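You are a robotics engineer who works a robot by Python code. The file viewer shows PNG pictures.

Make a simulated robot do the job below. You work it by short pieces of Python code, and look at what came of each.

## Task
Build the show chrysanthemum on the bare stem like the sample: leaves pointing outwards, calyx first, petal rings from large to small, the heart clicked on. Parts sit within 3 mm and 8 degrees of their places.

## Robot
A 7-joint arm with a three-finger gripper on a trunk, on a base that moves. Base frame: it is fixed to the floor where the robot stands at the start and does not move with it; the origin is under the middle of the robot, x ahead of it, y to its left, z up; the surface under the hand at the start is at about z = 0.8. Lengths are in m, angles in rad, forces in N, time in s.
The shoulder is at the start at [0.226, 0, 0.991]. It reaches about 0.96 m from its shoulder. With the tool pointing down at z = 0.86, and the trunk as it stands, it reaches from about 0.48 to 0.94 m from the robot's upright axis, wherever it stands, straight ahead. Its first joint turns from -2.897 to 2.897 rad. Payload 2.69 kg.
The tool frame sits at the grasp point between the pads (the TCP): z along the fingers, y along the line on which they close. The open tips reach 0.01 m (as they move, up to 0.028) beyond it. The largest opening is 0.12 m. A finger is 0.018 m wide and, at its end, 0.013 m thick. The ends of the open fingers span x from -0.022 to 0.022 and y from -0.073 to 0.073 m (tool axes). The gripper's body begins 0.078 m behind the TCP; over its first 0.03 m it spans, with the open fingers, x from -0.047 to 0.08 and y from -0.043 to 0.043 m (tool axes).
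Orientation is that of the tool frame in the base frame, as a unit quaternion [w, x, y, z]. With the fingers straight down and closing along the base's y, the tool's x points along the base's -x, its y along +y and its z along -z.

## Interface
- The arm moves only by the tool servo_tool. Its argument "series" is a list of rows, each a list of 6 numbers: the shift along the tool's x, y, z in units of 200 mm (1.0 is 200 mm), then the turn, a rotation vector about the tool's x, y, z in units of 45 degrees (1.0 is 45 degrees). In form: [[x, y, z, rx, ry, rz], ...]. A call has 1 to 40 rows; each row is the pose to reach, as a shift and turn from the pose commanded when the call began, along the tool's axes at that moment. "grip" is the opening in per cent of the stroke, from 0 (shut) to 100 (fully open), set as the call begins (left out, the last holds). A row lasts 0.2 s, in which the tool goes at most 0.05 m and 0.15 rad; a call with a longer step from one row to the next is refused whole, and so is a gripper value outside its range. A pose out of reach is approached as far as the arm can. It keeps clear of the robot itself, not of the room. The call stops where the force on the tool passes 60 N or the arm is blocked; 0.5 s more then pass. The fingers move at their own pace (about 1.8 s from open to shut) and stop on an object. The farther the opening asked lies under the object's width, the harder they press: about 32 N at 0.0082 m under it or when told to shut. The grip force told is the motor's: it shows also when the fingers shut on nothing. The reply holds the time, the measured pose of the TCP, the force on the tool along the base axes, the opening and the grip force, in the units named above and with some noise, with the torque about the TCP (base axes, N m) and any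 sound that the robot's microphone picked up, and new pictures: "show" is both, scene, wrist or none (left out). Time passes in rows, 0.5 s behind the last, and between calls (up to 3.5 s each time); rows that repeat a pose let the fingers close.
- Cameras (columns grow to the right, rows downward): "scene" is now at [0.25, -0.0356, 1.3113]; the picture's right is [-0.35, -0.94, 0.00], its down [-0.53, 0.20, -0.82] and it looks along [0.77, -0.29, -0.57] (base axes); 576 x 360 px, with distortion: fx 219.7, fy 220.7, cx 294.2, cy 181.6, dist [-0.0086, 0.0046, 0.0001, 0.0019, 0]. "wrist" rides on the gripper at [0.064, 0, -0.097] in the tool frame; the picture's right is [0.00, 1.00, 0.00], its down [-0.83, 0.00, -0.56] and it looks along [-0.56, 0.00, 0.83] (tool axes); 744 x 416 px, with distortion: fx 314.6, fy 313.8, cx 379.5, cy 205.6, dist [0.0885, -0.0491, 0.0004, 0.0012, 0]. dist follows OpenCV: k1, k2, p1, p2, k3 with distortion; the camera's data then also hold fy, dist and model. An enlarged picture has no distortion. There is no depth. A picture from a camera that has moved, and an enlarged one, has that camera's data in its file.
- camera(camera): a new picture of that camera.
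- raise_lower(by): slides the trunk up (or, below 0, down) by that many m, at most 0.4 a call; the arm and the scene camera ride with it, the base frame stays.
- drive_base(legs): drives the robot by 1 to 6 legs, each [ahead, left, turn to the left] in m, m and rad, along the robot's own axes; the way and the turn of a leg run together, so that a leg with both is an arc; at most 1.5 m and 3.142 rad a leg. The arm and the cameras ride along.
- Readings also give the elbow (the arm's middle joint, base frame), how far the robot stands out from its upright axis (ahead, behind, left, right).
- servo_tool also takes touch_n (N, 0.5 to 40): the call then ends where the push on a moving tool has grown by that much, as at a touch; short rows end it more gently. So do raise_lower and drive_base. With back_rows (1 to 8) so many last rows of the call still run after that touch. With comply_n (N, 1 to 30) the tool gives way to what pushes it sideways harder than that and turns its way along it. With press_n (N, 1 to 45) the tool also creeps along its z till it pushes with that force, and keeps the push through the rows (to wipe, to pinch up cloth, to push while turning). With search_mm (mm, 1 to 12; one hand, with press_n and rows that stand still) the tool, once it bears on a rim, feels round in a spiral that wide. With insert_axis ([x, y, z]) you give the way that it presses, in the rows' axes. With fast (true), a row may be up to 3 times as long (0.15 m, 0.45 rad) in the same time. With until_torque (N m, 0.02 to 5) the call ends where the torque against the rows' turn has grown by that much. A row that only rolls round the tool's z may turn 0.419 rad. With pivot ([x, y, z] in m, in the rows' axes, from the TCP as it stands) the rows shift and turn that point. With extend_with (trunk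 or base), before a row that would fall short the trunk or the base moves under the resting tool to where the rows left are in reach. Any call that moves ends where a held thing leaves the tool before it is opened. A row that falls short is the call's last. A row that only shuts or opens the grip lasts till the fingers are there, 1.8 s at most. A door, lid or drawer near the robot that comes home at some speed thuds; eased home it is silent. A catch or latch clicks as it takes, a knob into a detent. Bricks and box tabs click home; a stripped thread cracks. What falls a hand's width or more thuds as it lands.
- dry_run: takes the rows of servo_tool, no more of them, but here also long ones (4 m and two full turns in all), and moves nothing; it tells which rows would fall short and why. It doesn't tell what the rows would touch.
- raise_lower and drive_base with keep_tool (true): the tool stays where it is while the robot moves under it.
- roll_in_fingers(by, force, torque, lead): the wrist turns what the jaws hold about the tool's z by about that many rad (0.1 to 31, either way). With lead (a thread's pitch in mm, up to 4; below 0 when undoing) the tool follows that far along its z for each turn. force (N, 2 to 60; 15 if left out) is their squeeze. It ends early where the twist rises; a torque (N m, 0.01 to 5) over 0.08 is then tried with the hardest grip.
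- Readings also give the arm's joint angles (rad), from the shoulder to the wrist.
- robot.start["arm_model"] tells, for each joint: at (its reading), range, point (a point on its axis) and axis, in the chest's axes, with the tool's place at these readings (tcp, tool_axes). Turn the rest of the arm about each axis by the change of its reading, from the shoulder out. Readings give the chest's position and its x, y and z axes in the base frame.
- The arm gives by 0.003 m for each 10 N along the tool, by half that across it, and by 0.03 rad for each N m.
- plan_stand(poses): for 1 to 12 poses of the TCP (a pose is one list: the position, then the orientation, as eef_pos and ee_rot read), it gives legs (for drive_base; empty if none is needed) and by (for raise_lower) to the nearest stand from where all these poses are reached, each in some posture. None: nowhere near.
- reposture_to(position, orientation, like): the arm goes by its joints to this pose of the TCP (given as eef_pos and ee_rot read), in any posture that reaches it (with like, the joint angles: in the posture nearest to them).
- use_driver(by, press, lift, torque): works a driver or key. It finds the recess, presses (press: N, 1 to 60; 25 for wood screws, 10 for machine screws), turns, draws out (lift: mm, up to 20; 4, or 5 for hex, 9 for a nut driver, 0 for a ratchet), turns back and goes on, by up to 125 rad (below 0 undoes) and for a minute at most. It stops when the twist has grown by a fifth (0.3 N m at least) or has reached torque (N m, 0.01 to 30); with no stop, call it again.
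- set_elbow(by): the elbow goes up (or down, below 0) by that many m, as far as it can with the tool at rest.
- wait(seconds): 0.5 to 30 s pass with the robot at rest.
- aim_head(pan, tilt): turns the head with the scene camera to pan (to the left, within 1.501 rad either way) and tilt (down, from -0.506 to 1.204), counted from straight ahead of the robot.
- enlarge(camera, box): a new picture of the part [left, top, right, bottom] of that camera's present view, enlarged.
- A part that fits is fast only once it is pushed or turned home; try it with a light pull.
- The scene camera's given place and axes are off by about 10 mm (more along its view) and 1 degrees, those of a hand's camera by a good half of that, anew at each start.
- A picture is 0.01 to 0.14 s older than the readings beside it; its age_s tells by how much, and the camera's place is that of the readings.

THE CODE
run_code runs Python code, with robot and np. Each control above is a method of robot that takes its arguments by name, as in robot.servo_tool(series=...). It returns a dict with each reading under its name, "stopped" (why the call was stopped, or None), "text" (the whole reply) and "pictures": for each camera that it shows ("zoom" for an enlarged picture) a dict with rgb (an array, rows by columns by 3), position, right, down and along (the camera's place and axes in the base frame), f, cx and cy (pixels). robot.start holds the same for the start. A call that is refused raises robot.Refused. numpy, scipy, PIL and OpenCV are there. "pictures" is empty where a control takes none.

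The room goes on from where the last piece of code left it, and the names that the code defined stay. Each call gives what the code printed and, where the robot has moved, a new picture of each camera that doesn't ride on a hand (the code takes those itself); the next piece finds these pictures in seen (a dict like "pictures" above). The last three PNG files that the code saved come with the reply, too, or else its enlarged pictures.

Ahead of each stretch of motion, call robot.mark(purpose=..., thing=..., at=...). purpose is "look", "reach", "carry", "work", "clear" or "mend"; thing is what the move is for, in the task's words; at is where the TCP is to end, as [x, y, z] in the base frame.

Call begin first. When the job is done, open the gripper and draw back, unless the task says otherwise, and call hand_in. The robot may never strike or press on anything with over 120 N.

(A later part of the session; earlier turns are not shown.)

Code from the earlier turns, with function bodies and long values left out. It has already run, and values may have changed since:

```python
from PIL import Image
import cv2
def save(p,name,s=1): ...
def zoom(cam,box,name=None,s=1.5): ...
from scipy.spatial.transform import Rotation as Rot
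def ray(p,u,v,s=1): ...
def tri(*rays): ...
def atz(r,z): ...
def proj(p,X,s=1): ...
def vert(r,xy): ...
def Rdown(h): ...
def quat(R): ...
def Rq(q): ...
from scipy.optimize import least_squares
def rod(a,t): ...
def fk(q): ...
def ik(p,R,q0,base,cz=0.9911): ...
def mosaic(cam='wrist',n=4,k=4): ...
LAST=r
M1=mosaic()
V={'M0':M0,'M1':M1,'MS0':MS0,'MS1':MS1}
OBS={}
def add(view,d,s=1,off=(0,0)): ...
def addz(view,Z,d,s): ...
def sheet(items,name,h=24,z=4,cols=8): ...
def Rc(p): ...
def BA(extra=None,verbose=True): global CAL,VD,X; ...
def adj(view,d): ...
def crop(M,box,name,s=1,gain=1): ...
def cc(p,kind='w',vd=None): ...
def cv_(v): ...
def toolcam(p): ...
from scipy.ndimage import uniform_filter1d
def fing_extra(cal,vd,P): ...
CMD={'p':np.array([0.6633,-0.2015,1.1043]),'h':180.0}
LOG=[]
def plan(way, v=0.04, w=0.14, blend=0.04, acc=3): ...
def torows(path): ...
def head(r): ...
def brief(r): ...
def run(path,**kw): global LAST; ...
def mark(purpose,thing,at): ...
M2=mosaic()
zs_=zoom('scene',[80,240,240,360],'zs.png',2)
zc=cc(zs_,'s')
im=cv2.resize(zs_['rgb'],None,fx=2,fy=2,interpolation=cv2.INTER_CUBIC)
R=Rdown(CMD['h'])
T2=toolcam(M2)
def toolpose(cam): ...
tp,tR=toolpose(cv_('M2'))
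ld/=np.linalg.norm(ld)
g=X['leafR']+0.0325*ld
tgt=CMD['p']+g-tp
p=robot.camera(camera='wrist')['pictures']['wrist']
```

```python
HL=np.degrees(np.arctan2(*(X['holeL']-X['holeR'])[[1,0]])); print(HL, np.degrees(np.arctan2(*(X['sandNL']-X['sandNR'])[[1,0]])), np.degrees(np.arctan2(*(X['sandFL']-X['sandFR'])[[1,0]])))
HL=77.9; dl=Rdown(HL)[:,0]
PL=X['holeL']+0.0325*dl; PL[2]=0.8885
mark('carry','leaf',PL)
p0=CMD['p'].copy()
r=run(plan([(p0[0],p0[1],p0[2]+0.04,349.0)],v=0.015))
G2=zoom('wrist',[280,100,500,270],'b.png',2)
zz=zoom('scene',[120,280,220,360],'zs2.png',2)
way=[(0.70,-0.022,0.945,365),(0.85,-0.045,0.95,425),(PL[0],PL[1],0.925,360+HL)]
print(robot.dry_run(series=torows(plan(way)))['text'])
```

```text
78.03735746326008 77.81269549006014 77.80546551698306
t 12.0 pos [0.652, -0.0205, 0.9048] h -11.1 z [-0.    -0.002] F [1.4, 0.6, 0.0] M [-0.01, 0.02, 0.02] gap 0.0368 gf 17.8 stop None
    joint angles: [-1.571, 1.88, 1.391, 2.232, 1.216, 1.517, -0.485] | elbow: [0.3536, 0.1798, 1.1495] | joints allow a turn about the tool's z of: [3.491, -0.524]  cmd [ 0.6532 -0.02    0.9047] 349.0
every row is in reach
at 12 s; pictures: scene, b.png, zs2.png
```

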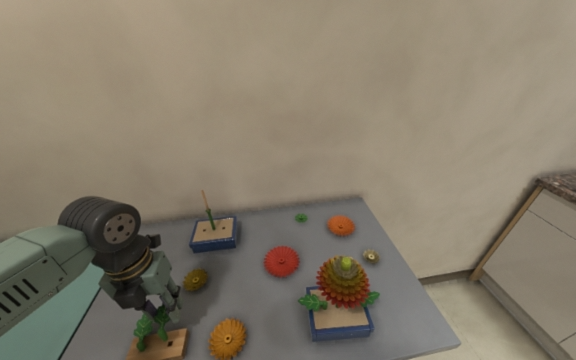

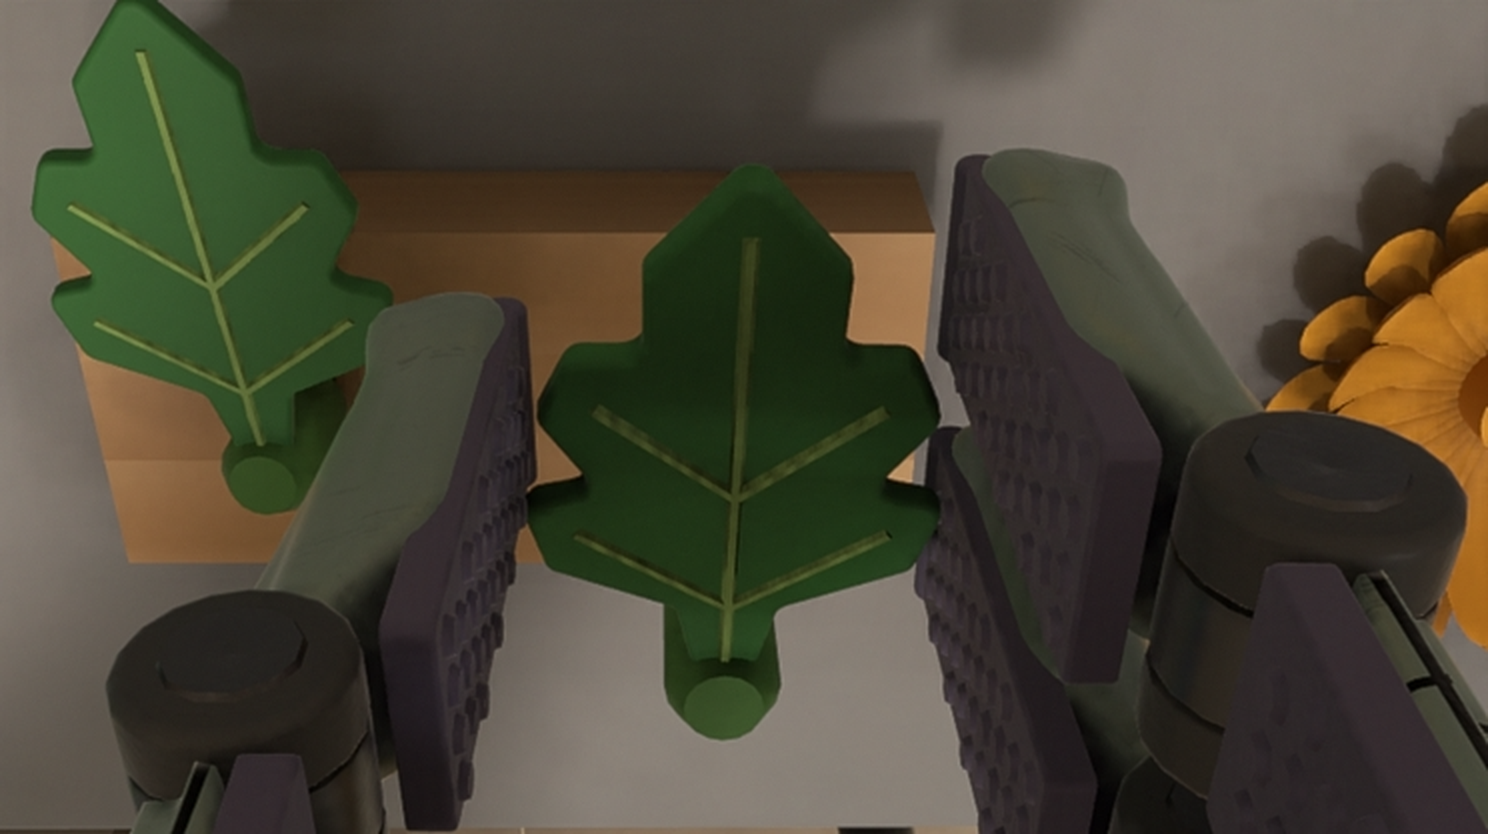

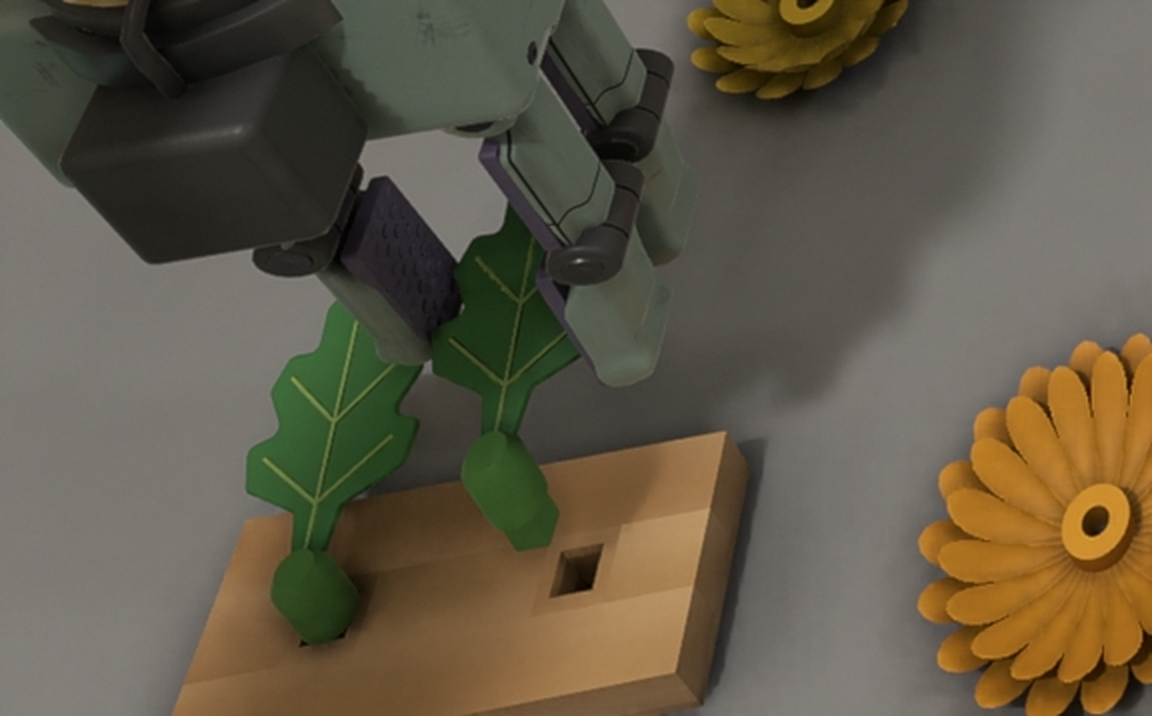

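```python
r=run(plan(way))
M3=mosaic();save(M3,'m.png',0.5);V['M3']=M3
crop(M3,(1100,450,2000,1150),'c1.png',1.8,1.4)
ZA=zoom('scene',[180,195,252,255],'zs2.png',2)
```

```text
t 15.3 pos [0.9091, -0.0683, 0.9247] h 77.8 z [ 0.001 -0.002] F [-0.3, -0.2, -0.4] M [0.01, -0.02, 0.0] gap 0.0368 gf 18.4 stop None
    joint angles: [-0.829, 1.869, 1.614, 1.318, 1.271, 1.602, -1.843] | elbow: [0.5757, 0.0704, 1.1396] | joints allow a turn about the tool's z of: [4.887, -1.222]  cmd [ 0.9108 -0.0664  0.925 ] 437.89999999999554
at 15 s; pictures: scene, m.png, c1.png, zs2.png
```

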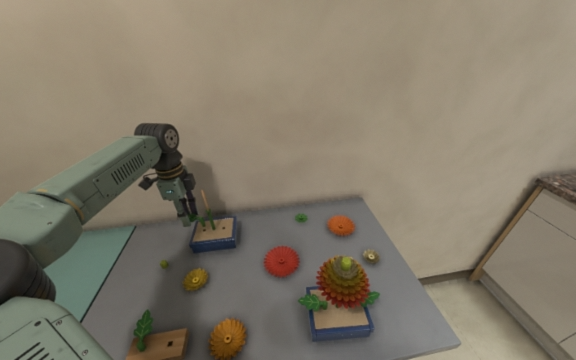

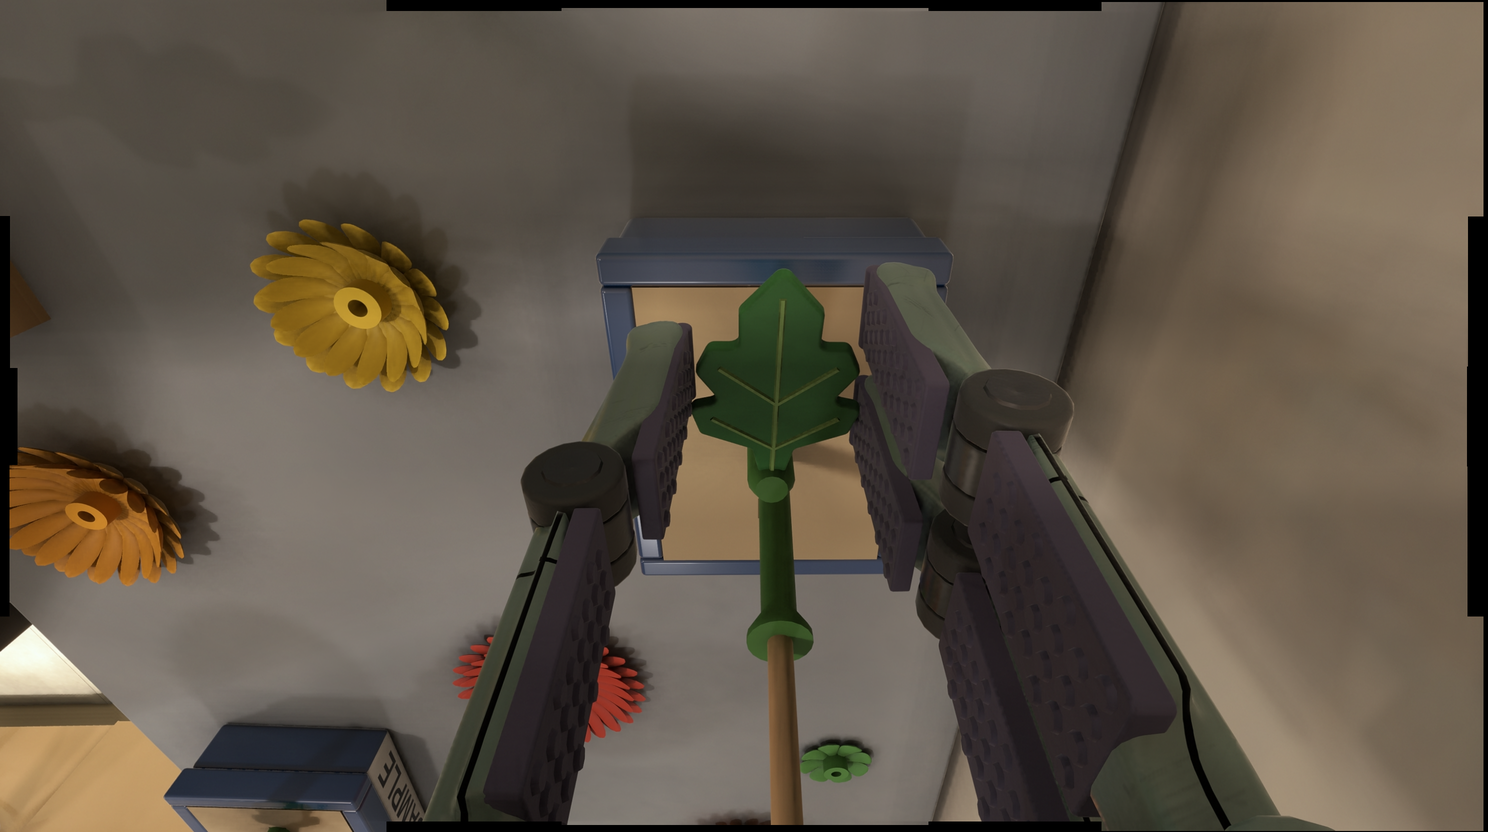

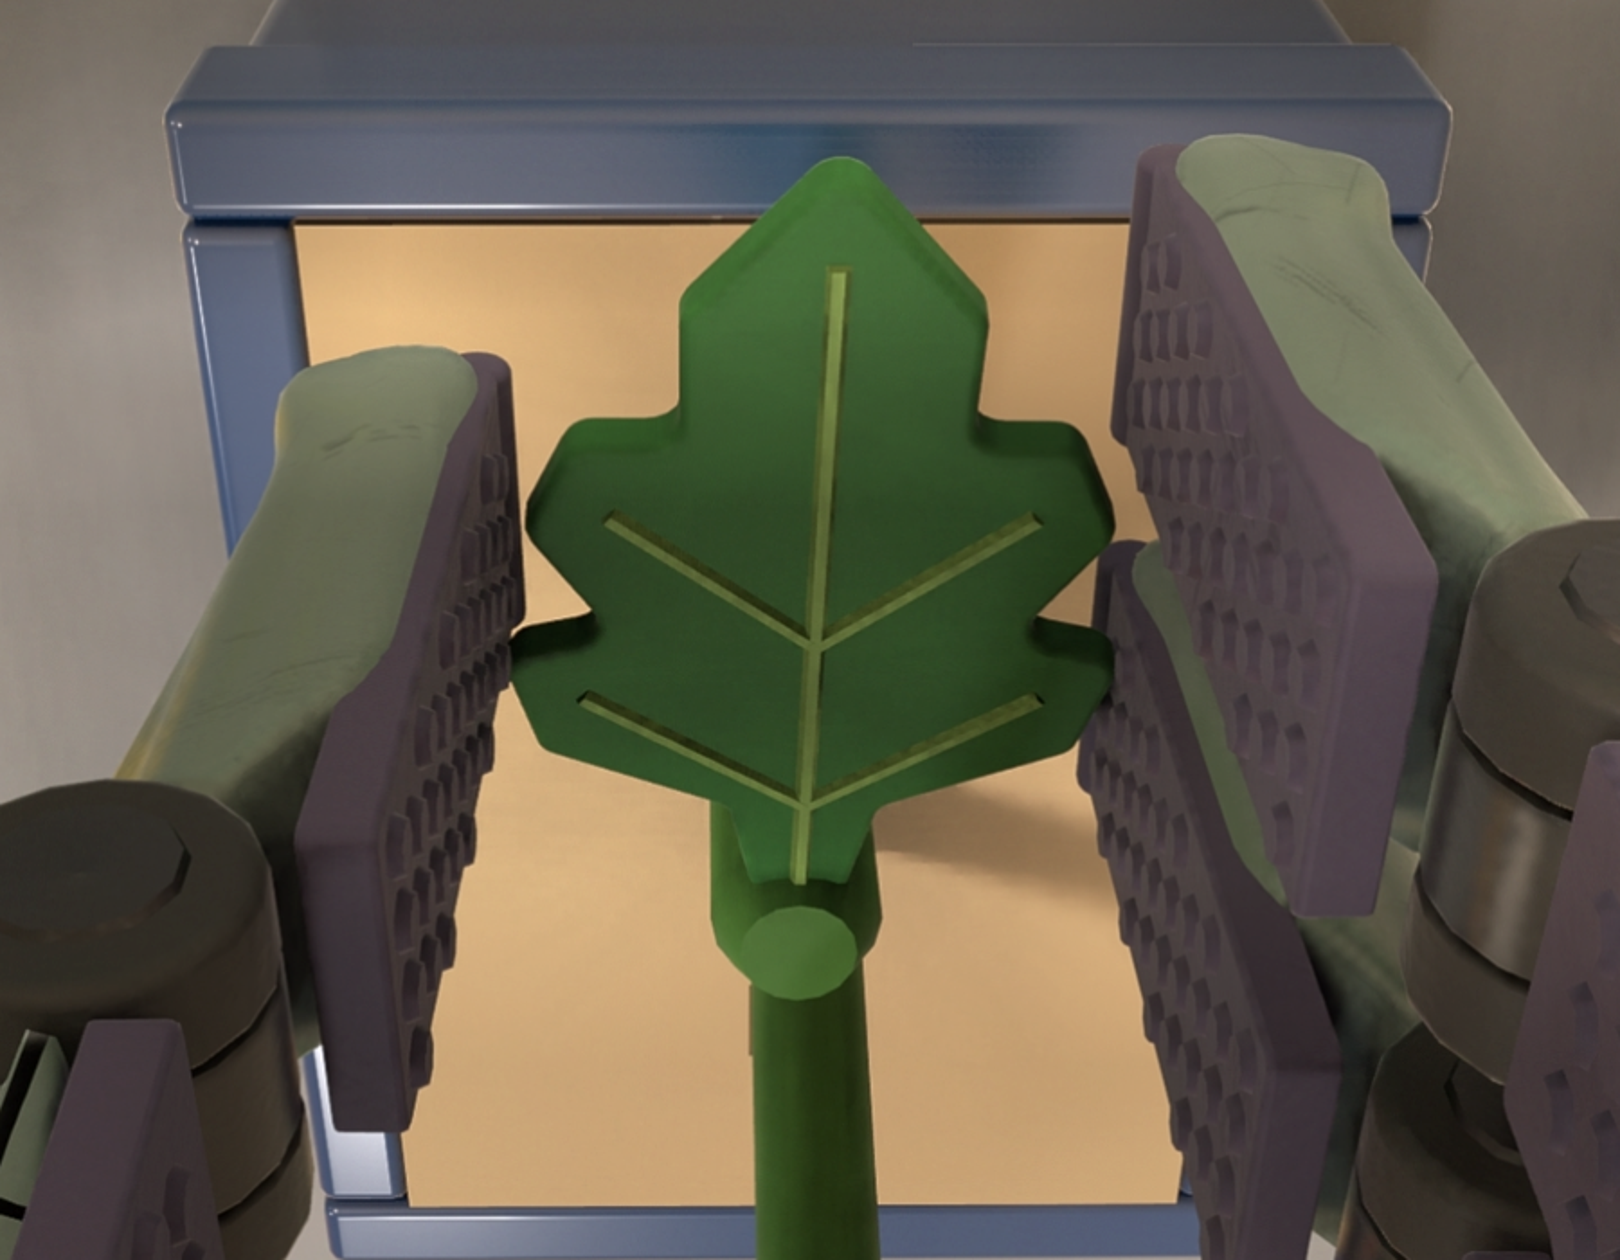

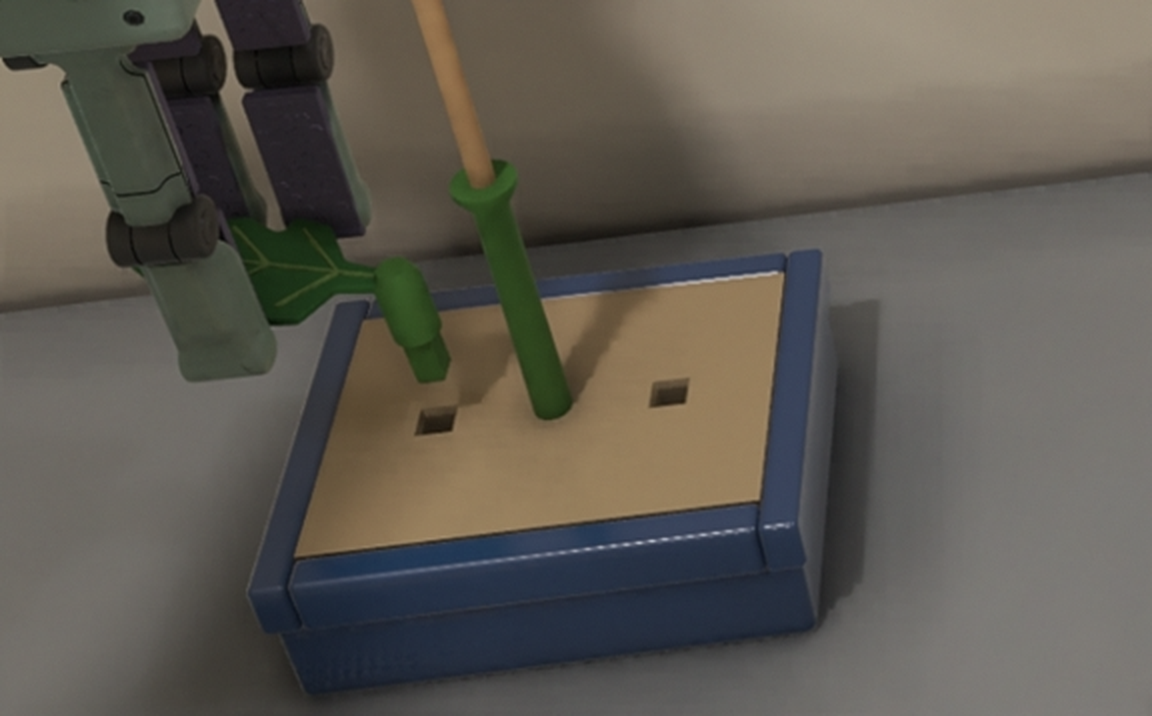

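```python
add('M3',{'yellow':(357.5,308),'amber':(86,516),'calyx':(835.5,774),'collar':(780,641),'b4':(50,318)},.5)
add('M3',{'sandNL':(296,225),'sandNR':(410,1207),'sandFR':(1177,1203)},1.8,(1100,450))
del OBS[('M3','b4')]
def holec(view,k,h=40):
    M=V[view]; u,v=OBS[(view,k)]; OBS[(view,k)]=blob(M,u,v,h)[0]
def blob(M,u,v,h=40,fr=.5):
    u0,v0=max(int(u)-h,0),max(int(v)-h,0); g=M['rgb'][v0:v0+2*h,u0:u0+2*h].astype(np.float32).max(2); g=cv2.resize(g,None,fx=4,fy=4,interpolation=cv2.INTER_CUBIC)
    cu,cv=int((u-u0+.5)*4),int((v-v0+.5)*4); lo=g[cv,cu]; prof=[]
    for a in np.linspace(0,6.28,16,endpoint=False):
        rr=np.arange(0,h*4-6); pr=g[np.clip((cv+rr*np.sin(a)).astype(int),0,g.shape[0]-1),np.clip((cu+rr*np.cos(a)).astype(int),0,g.shape[1]-1)]
        d=pr[8:]-pr[:-8]; i=np.argmax(d>.6*d.max()); i=i+np.argmax(d[i:i+8]); prof.append((cu+(i+4)*np.cos(a),cv+(i+4)*np.sin(a)))
    e=cv2.fitEllipse(np.array(prof,np.float32)); return np.array([(e[0][0])/4-.5+u0,(e[0][1])/4-.5+v0]),np.array(e[1])/4
for k in('yellow','amber','calyx'): a=OBS[('M3',k)].copy(); holec('M3',k,30 if k!='calyx' else 18); print(k,OBS[('M3',k)]-a)
sheet([k for k in OBS if k[0]=='M3'],'sh1.png',h=72,z=2,cols=4)
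BA(fing_extra,False); print(CAL,VD['M3'],{k:X[k] for k in['holeL','holeR','collar','calyx','pin','sandNL','sandNR','sandFR','sandFL']})
KS=['j1','j2','e','1l','1r','2l','2r']; Rl=rod([0,0,1],np.radians(-10.85))
LM={k:np.mean([Rl.T@(X[s+k]-X['leaf'+s]) for s in 'LR'],0) for k in KS}; LM['top']=np.zeros(3); print(LM)
def leafpose(obs,p0,h0):
    # obs: list of (cam,point in leaf frame,(u,v),sigma)
    def f(x):
        R=Rot.from_euler('ZYX',x[3:]).as_matrix(); return np.concatenate([(proj(c,x[:3]+R@m)-uv)/s for c,m,uv,s in obs])
    s=least_squares(f,np.r_[p0,np.radians(h0),0,0],x_scale=[.001]*3+[.02]*3); R=Rot.from_euler('ZYX',s.x[3:]).as_matrix()
    print('top',s.x[:3],'yaw,pitch,roll',np.degrees(s.x[3:]),'peg tip',s.x[:3]+R@[0,0,-.036],'rms',np.sqrt((s.fun**2).mean())); return s.x[:3],R
def px(uv,s,off=(0,0)): return (np.array(uv)+.5)/s-.5+off
C3=cv_('M3')
ob=[(C3,LM[k],px(uv,1.8,(1100,450)),1) for k,uv in {'j1':(805,806),'j2':(815,648),'e':(839,273),'1l':(1040,702),'1r':(582,699),'2l':(1040,522),'2r':(607,520),'top':(799,953)}.items()]
lp,lR=leafpose(ob,X['holeL']+[0,0,.06],78)
CA=cc(ZA,'s'); print('scene: hole',proj(CA,X['holeL'],2),'(436,420) collar',proj(CA,X['collar'],2),'top',proj(CA,lp,2),[proj(CA,lp+lR@[0,0,-z],2) for z in(.022,.034,.036)])
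print(toolpose(C3))
```

```text
yellow [-0.5966 -0.0785]
amber [-0.4623  0.0638]
calyx [ 0.4733 -0.5892]
{'w': array([-0.0041, -0.0045, -0.0005,  0.0033,  0.0044,  0.0011]), 's': array([-0.0006, -0.0079,  0.0019,  0.0085, -0.0059,  0.0105])} [-0.0002 -0.0003 -0.0004  0.      0.0002 -0.0003] {'holeL': array([ 0.9045, -0.0977,  0.8435]), 'holeR': array([ 0.8921, -0.1564,  0.8435]), 'collar': array([ 0.8982, -0.1268,  0.9231]), 'calyx': array([ 0.8825, -0.4201,  0.8098]), 'pin': array([ 0.9011, -0.1264,  0.9964]), 'sandNL': array([ 0.869 , -0.0627,  0.8435]), 'sandNR': array([ 0.8452, -0.1738,  0.8436]), 'sandFR': array([ 0.9273, -0.1911,  0.8437]), 'sandFL': array([ 0.9512, -0.0801,  0.8435])}
{'j1': array([0.0132, 0.0001, 0.0005]), 'j2': array([0.0284, 0.    , 0.0051]), 'e': array([0.056 , 0.0001, 0.0127]), '1l': array([ 0.0234, -0.0138,  0.0035]), '1r': array([0.0235, 0.014 , 0.0035]), '2l': array([ 0.0388, -0.0118,  0.008 ]), '2r': array([0.0388, 0.012 , 0.0079]), 'top': array([0., 0., 0.])}
top [ 0.9022 -0.0994  0.9002] yaw,pitch,roll [77.137  -1.2931  0.8067] peg tip [ 0.9019 -0.0985  0.8642] rms 0.5375991071728904
scene: hole [434.6012 419.6557] (436,420) collar [480.7638 180.8652] top [386.9248 266.489 ] [array([406.5269, 330.4998]), array([416.924 , 364.4516]), array([418.6372, 370.0461])]
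(array([ 0.9093, -0.0674,  0.9228]), array([[ 0.2074,  0.9783,  0.0029],
       [ 0.9783, -0.2074, -0.0018],
       [-0.0012,  0.0032, -1.    ]]))
at 15 s; pictures: sh1.png
```

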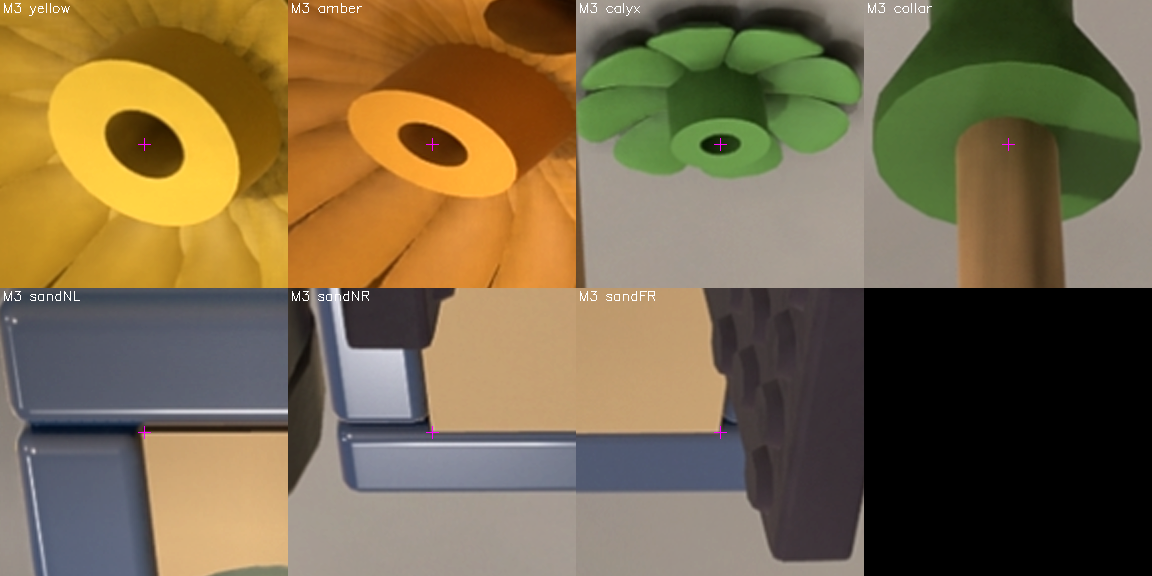

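```python
crop(ZA,(110,70,360,230),'c1.png',6,1.7)
```

```text
at 15 s; pictures: c1.png
```

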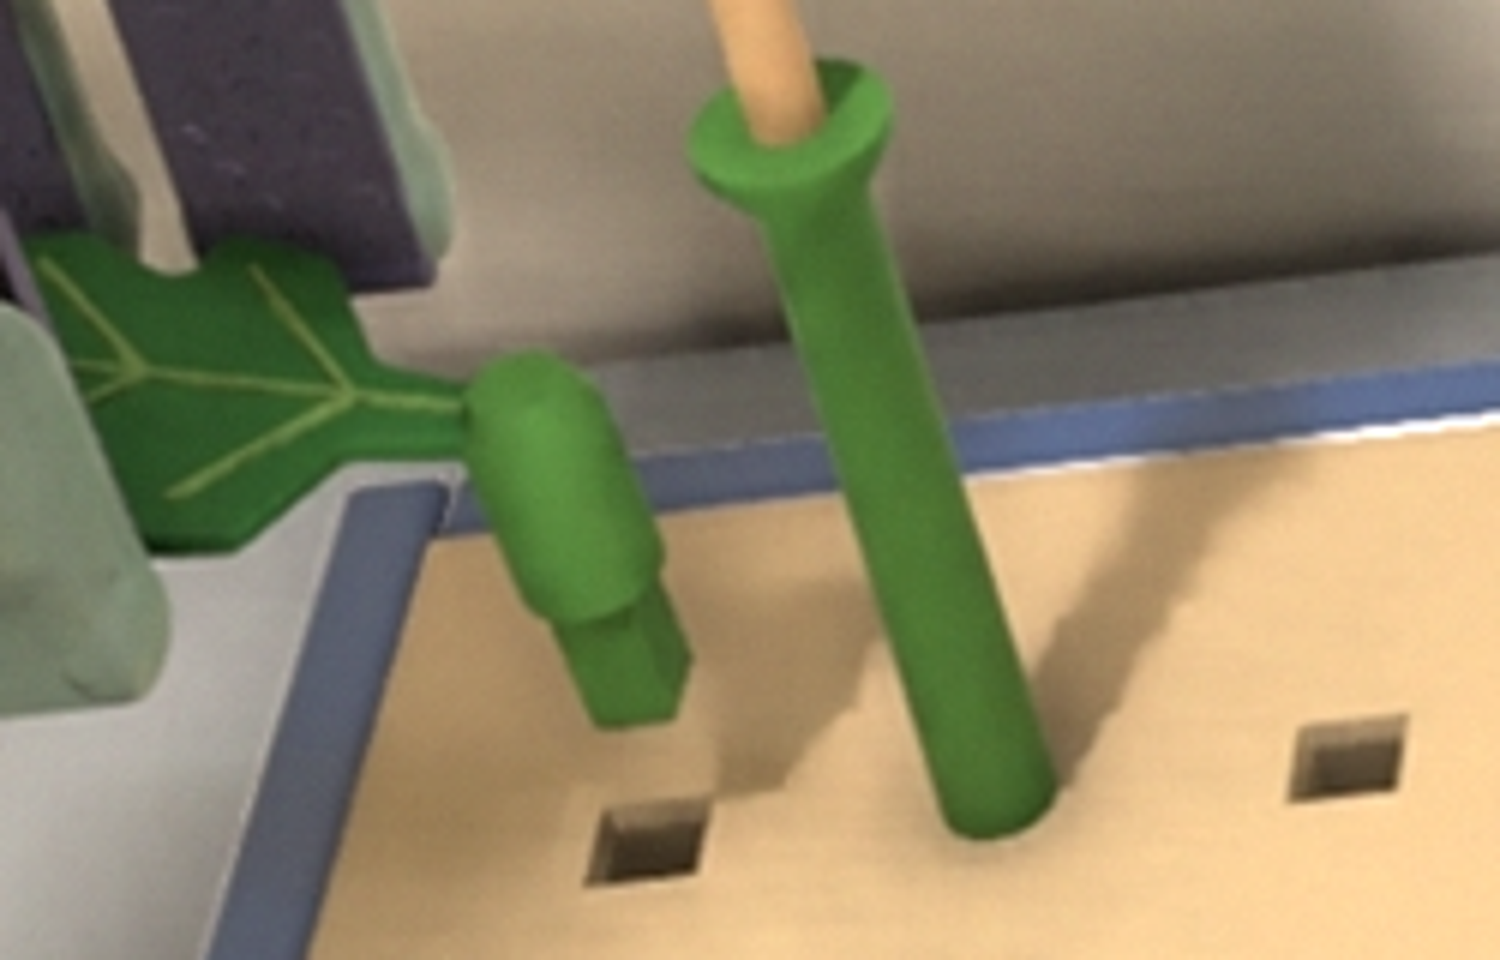

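```python
def align(cam,pts,full=False):
    # small correction of a camera to known points
    def mk(x):
        R=Rot.from_rotvec(x[3:]).as_matrix()@Rc(cam); q=dict(cam); q.update(position=cam['position']+x[:3],right=R[:,0],down=R[:,1],along=R[:,2]); return q
    def f(x): q=mk(x); return np.r_[np.concatenate([(proj(q,P)-uv)/.5 for P,uv in pts]),x[:3]/.0015,x[3:]/.0025]
    s=least_squares(f,np.zeros(6),x_scale=.001); print('align',s.x,(s.fun[:-6]*.5).round(1)); return mk(s.x)
o=(110,70)
CA=align(cc(ZA,'s'),[(X['holeL'],px((649.5,839.7),6,o)),(X['holeR'],px((1349,758.3),6,o)),(X['collar'],px((790,126),6,o))])
ob2=[(CA,LM[k],px(uv,6,o),.5) for k,uv in {'j1':(350,397),'j2':(140,372),'1l':(253,267),'1r':(170,494),'2l':(43,260),'top':(524,380)}.items()]
leafpose(ob+ob2,lp,78)
for L in(.034,.035,.036): lp,lR=leafpose(ob+ob2+[(CA,np.array([0,0,-L]),px((644.5,693),6,o),.3)],lp,78)
print(X['holeL'])
```

```text
align [-0.      0.0002  0.0003 -0.0002  0.      0.0005] [ 0.1  0.2 -0.  -0.  -0.1 -0.2]
top [ 0.9021 -0.0998  0.8997] yaw,pitch,roll [77.172  -0.9328  0.7758] peg tip [ 0.9018 -0.0991  0.8637] rms 0.8935856719135462
top [ 0.9019 -0.1005  0.8995] yaw,pitch,roll [77.1261  0.3535  1.4673] peg tip [ 0.901  -0.1005  0.8635] rms 3.2620398960498482
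top [ 0.902  -0.1004  0.8996] yaw,pitch,roll [77.1299  0.3476  0.9424] peg tip [ 0.9014 -0.1005  0.8636] rms 2.8027555499964096
top [ 0.9021 -0.1003  0.8997] yaw,pitch,roll [77.1302  0.3286  0.3988] peg tip [ 0.9018 -0.1005  0.8637] rms 2.445045255123274
[ 0.9045 -0.0977  0.8435]
at 15 s; pictures: none, as the robot has not moved
```

```python
CZ=align(cc(zz,'s'),[(X['b3'],px((726,432),2)),(X['b2'],px((675,675),2)),(X['amber'],px((1096,520),2)),(X['Lj1'],px((317,502),2)),(X['Lj2'],px((335,420),2))])
CG=align(cc(G2),[(X['b3'],px((936,235),2)),(X['b1'],px((129,563),2)),(X['Lj1'],px((245,391),2)),(X['Lj2'],px((212,287),2)),(X['Le'],px((140,53),2))])
obA=[(CG,LM[k],px(uv,2),1) for k,uv in {'j1':(728,607),'j2':(736,498),'e':(751,240),'1l':(890,537),'1r':(575,537),'2l':(888,413),'2r':(594,413),'top':(724,707)}.items()]+[(CZ,LM[k],px(uv,2),.5) for k,uv in {'j1':(505,384),'j2':(521,302),'1r':(450,339),'2r':(478,257),'top':(488,452)}.items()]
def f(x):
    res=[]
    for y,obs in((x[:6],obA+[(CZ,x[12:],px((538,531),2),.5)]),(x[6:12],ob+ob2+[(CA,x[12:],px((644.5,693),6,o),.3)])):
        R=Rot.from_euler('ZYX',y[3:]).as_matrix(); res+=[(proj(c,y[:3]+R@m)-uv)/s for c,m,uv,s in obs]
    return np.concatenate(res)
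s=least_squares(f,np.r_[X['leafR']+[0,0,.04],-.19,0,0,lp,1.35,0,0,0,0,-.036],x_scale=.003); print(s.x,np.degrees(s.x[3:6]),np.degrees(s.x[9:12]),np.sqrt((s.fun**2).mean()))
PEG=s.x[12:].copy(); lp=s.x[6:9]; lR=Rot.from_euler('ZYX',s.x[9:12]).as_matrix(); print('tip',lp+lR@PEG,'dir',lR@PEG/np.linalg.norm(PEG))
```

```text
align [ 0.0003  0.0002 -0.0004  0.0001 -0.0006  0.0008] [ 0.1 -0.5  0.3 -0.9 -0.1  0.8 -0.2  0.4 -0.1  0.3]
align [ 0.     -0.0005 -0.0002  0.0004  0.0006  0.0021] [-0.2 -0.2  0.3 -0.  -0.3  0.4  0.2  0.4  0.  -0.5]
[ 0.6193 -0.0137  0.881  -0.2023 -0.0159  0.0246  0.9021 -0.0998  0.8997
  1.3469 -0.0155  0.0135 -0.0025 -0.0001 -0.0363] [-11.5914  -0.909    1.4078] [77.1706 -0.8903  0.7715] 0.7583066784757667
tip [ 0.9013 -0.1017  0.8634] dir [-0.0227 -0.0501 -0.9985]
at 15 s; pictures: none, as the robot has not moved
```

```python
CMD['t']=np.zeros(2)
def Rp(h,t): return Rot.from_rotvec([t[0],t[1],0]).as_matrix()@Rdown(h)
def full(a): a=list(a); return a+[0,0] if len(a)==4 else a
def cur(): return np.r_[CMD['p'],CMD['h'],CMD['t']]
def plan(way,v=0.04,w=0.135,blend=0.04,acc=3):
    P=np.array([cur()]+[full(a) for a in way],float)
    L=np.maximum(np.linalg.norm(np.diff(P[:,:3],axis=0),axis=1),1e-6); s=np.r_[0,np.cumsum(L)]
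    n=600; ss=np.linspace(0,s[-1],n); D=np.column_stack([np.interp(ss,s,P[:,i]) for i in range(6)])
    vv=np.interp(ss,s,v)[1:] if np.ndim(v) else v
    if len(way)>1 and blend>0:
        k=max(1,min(int(blend/s[-1]*n)//2,n//2-1)); E=np.vstack([2*D[0]-D[k:0:-1],D,2*D[-1]-D[-2:-k-2:-1]]); D=uniform_filter1d(E,2*k+1,axis=0)[k:k+n]
    dt=np.maximum(np.linalg.norm(np.diff(D[:,:3],axis=0),axis=1)/vv,np.abs(np.radians(np.diff(D[:,3])))/w); T=np.r_[0,np.cumsum(dt)]
    N=1
    while True:
        i=np.arange(N); sp=np.minimum(1,np.minimum(i+1,N-i)/(acc+0.0))
        if sp.sum()>=T[-1]: break
        N+=1
    tt=np.cumsum(sp)/sp.sum()*T[-1]
    return np.column_stack([np.interp(tt,T,D[:,i]) for i in range(6)])
def torows(path):
    R=Rp(CMD['h'],CMD['t'])
    return [[float(a) for a in list(R.T@(p[:3]-CMD['p'])/0.2)+list(Rot.from_matrix(R.T@Rp(p[3],p[4:6])).as_rotvec()/(np.pi/4))] for p in np.array([full(a) for a in path],float)]
def split(R,h0):
    z=R[:,2]; a=np.cross([0,0,-1],z); t=a*(np.arcsin(np.linalg.norm(a))/max(np.linalg.norm(a),1e-12)); R0=Rot.from_rotvec(-t).as_matrix()@R
    h=np.degrees(np.arctan2(R0[1,0],R0[0,0])); return h0+(h-h0+180)%360-180,t[:2]
def run(path,**kw):
    global LAST
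    path=np.array([full(a) for a in path],float); r=robot.servo_tool(series=torows(path),**kw); LAST=r
    if r['stopped'] is None and 'press_n' not in kw and 'comply_n' not in kw: CMD['p']=path[-1,:3].copy(); CMD['h']=float(path[-1,3]); CMD['t']=path[-1,4:6].copy()
    else:
        e=np.array(r['eef_pos'],float); i=np.argmin(np.linalg.norm(path[:,:3]-e,axis=1)); print('!! commanded pose re-read')
        if 'search_mm' not in kw and 'comply_n' not in kw and np.linalg.norm(path[i,:2]-e[:2])<.004: e[:2]=path[i,:2]
        CMD['p']=e; CMD['h']=float(path[i,3]) if abs((head(r)-path[i,3]+180)%360-180)<.5 else split(Rq(r['ee_rot']),path[i,3])[0]; CMD['t']=path[i,4:6].copy()
    LOG.append((cur(),r['eef_pos'],r['ee_rot'])); brief(r); return r
Rfix=Rot.from_rotvec([0,-np.arctan2(-PEG[0],-PEG[2]),0]).as_matrix(); print(Rfix@PEG)
LM={k:Rfix@v for k,v in LM.items()}; lR=lR@Rfix.T; PEG=np.array([0,0,-.0362])
def leaftarget(cam,lp,lR,hole,yaw):
    tp,tR=toolpose(cam); D=rod([0,0,1],np.radians(yaw))@lR.T; tip=lp+lR@PEG
    ntp=hole+D@(tp-tip); h,t=split(D@Rp(CMD['h'],CMD['t']),CMD['h'])
    return np.r_[CMD['p']+ntp-tp,h,t]
TG=leaftarget(C3,lp,lR,X['holeL'],77.9); print(TG)
up=lambda P,dz: np.array(full(P),float)+[0,0,dz,0,0,0]
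r=run(plan([up(TG,.003)],v=0.008))
G3=zoom('wrist',[270,110,510,345],'b.png',2)
ZA=zoom('scene',[170,185,266,245]); crop(ZA,(110,110,360,290),'c1.png',6,1.7)
```

```text
[ 0.     -0.0001 -0.0364]
[  0.9122  -0.0653   0.9067 438.5966   0.0499  -0.0245]
t 16.5 pos [0.913, -0.0665, 0.91] h 78.9 z [0.022 0.049] F [-0.1, -0.6, -0.3] M [-0.01, 0.02, -0.01] gap 0.0368 gf 18.1 stop None
    joint angles: [-0.824, 1.871, 1.646, 1.347, 1.316, 1.573, -1.885] | elbow: [0.5795, 0.0682, 1.1348] | joints allow a turn about the tool's z of: [4.887, -1.222]  cmd [ 0.9122 -0.0653  0.9097] 438.59658288947844
at 17 s; pictures: scene, b.png, c1.png
```

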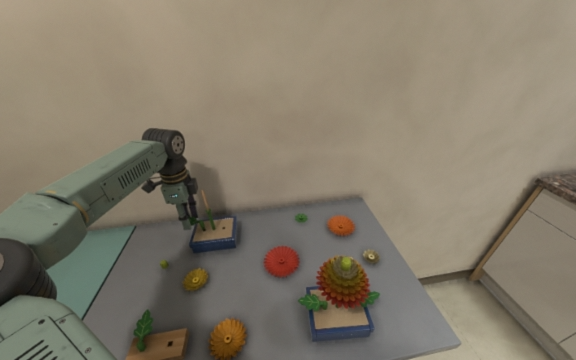

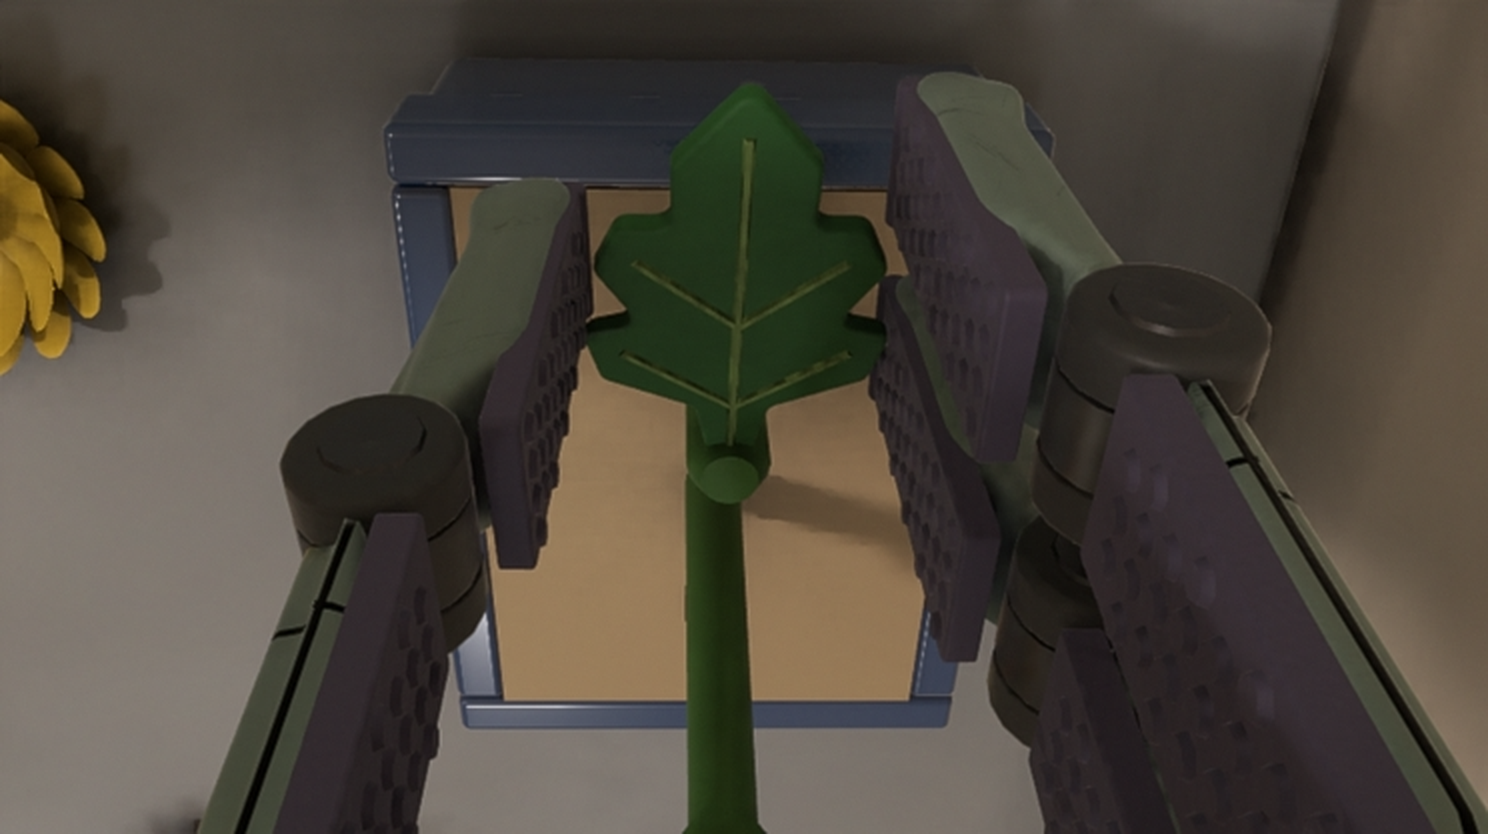

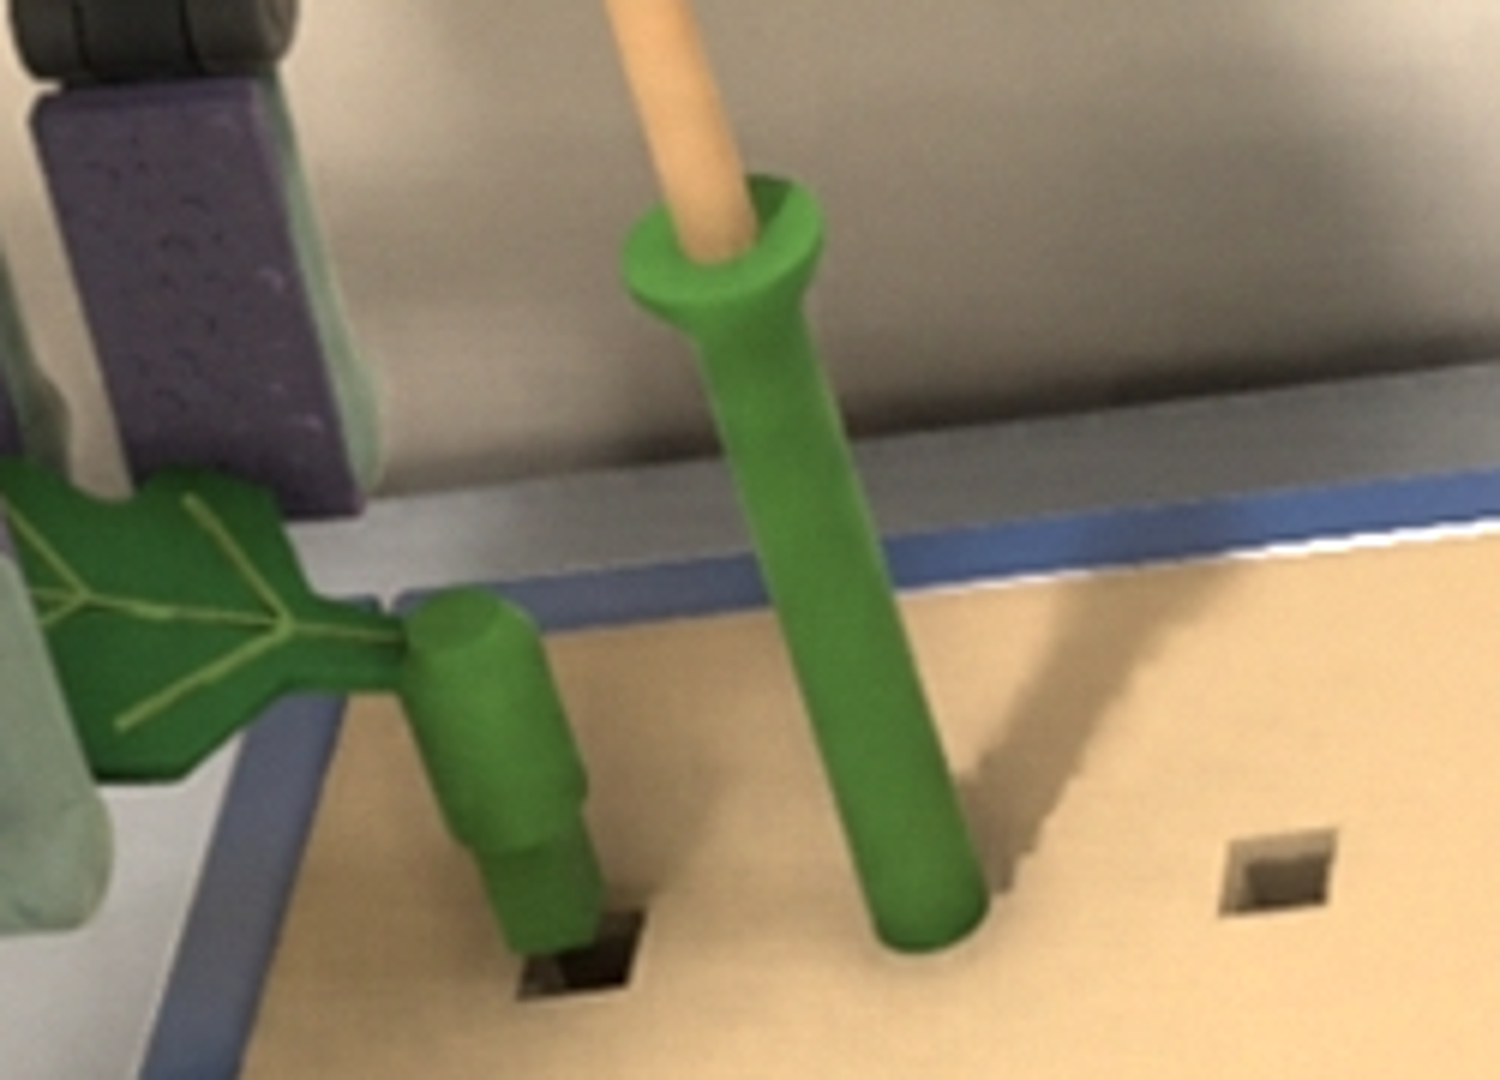

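```python
o=(110,110)
CA=align(cc(ZA,'s'),[(X['holeL'],px((582,954),6,o)),(X['holeR'],px((1279,872),6,o)),(X['collar'],px((723,241),6,o))])
ob2=[(CA,LM[k],px(uv,6,o),.5) for k,uv in {'j1':(288,627),'j2':(84,596),'1l':(187,497),'1r':(118,724),'top':(456,619)}.items()]+[(CA,PEG,px((559.5,919.5),6,o),.3)]
M4=mosaic(); c=cc(M4); pts=[]
for k,h in(('yellow',30),('calyx',18)):
    uv=proj(c,X[k]); print(k,uv); OBS[('M4',k)]=uv
for k in('collar','sandNL','sandNR','sandFR'): OBS[('M4',k)]=proj(c,X[k])
V['M4']=M4; addz('M4',G3,{'sandNL':(450,187),'sandNR':(503,700),'sandFR':(909,701)},2)
for k,h in(('yellow',30),('calyx',18)):
    try: holec('M4',k,h)
    except Exception as e: print(e); del OBS[('M4',k)]
sheet([k for k in OBS if k[0]=='M4'],'sh1.png',h=80,z=2,cols=3)
```

```text
align [-0.0001  0.0003  0.0002 -0.0004  0.      0.0005] [ 0.1  0.   0.1  0.  -0.2 -0.1]
yellow [648.8836 685.5285]
calyx [1646.6429 1670.9613]
index 77 is out of bounds for axis 0 with size 48
at 17 s; pictures: sh1.png
```

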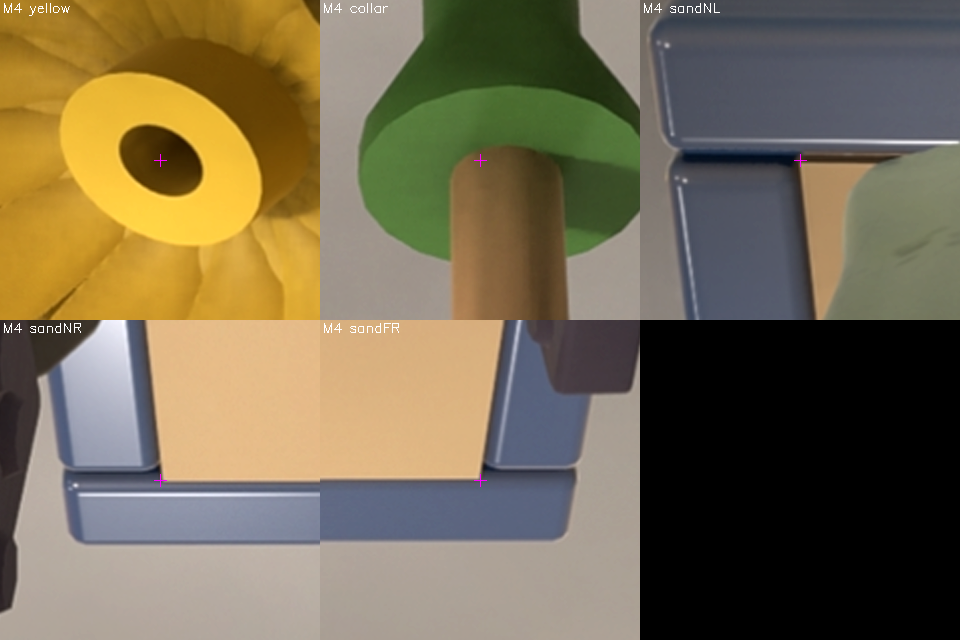

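```python
adj('M4',{'collar':(13.5,9),'sandNL':(.3,1),'sandNR':(1,.5)})
BA(fing_extra,False); print(VD['M4'],X['holeL'],X['holeR'],X['collar'])
C4=cv_('M4'); CG=dict(C4); CG.update(f=G3['f'],cx=G3['cx'],cy=G3['cy'])
CA=align(cc(ZA,'s'),[(X['holeL'],px((582,954),6,o)),(X['holeR'],px((1279,872),6,o)),(X['collar'],px((723,241),6,o))])
ob2=[(CA,)+a[1:] for a in ob2]
ob=[(CG,LM[k],px(uv,2),.7) for k,uv in {'j1':(733,405),'j2':(738,327),'e':(750,142),'1l':(849,354),'1r':(622,353),'2l':(849,265),'2r':(634,264),'top':(730,479)}.items()]
lp,lR=leafpose(ob+ob2,lp,78)
TG2=leaftarget(C4,lp,lR,X['holeL'],77.9); print(TG2,TG2-TG)
```

```text
[-0.0008 -0.     -0.0009  0.0004  0.0007 -0.0009] [ 0.9049 -0.0977  0.8436] [ 0.8926 -0.1564  0.8436] [ 0.8986 -0.1269  0.9234]
align [-0.0001  0.0003  0.0003 -0.0004  0.      0.0004] [ 0.1  0.1  0.1  0.  -0.2 -0.1]
top [ 0.9061 -0.0965  0.8839] yaw,pitch,roll [78.2693  0.039   0.4054] peg tip [ 0.9059 -0.0965  0.8479] rms 0.7121423921065028
[  0.9111  -0.0665   0.9058 438.2381   0.0489  -0.0318] [-0.0011 -0.0012 -0.001  -0.3585 -0.001  -0.0074]
at 17 s; pictures: none, as the robot has not moved
```

```python
mark('carry','leaf',up(TG2,-.014))
path=[up(TG2,z) for z in(.0025,.001,-.001,-.003,-.006,-.009,-.0115,-.013,-.0142)]
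r=run(path,touch_n=5)
G4=zoom('wrist',[270,110,510,345],'b.png',2)
ZA=zoom('scene',[170,185,266,245]); crop(ZA,(70,130,320,310),'c1.png',5,1.7)
```

```text
t 18.7 pos [0.9117, -0.0651, 0.8915] h 78.3 z [0.031 0.044] F [-0.1, 0.1, 0.9] M [-0.01, 0.02, -0.03] gap 0.0368 gf 17.9 stop None
    joint angles: [-0.836, 1.848, 1.66, 1.377, 1.335, 1.538, -1.89] | elbow: [0.5768, 0.0715, 1.1274] | joints allow a turn about the tool's z of: [4.887, -1.222]  cmd [ 0.9111 -0.0665  0.8916] 438.23807621423634
at 19 s; pictures: scene, b.png, c1.png
```

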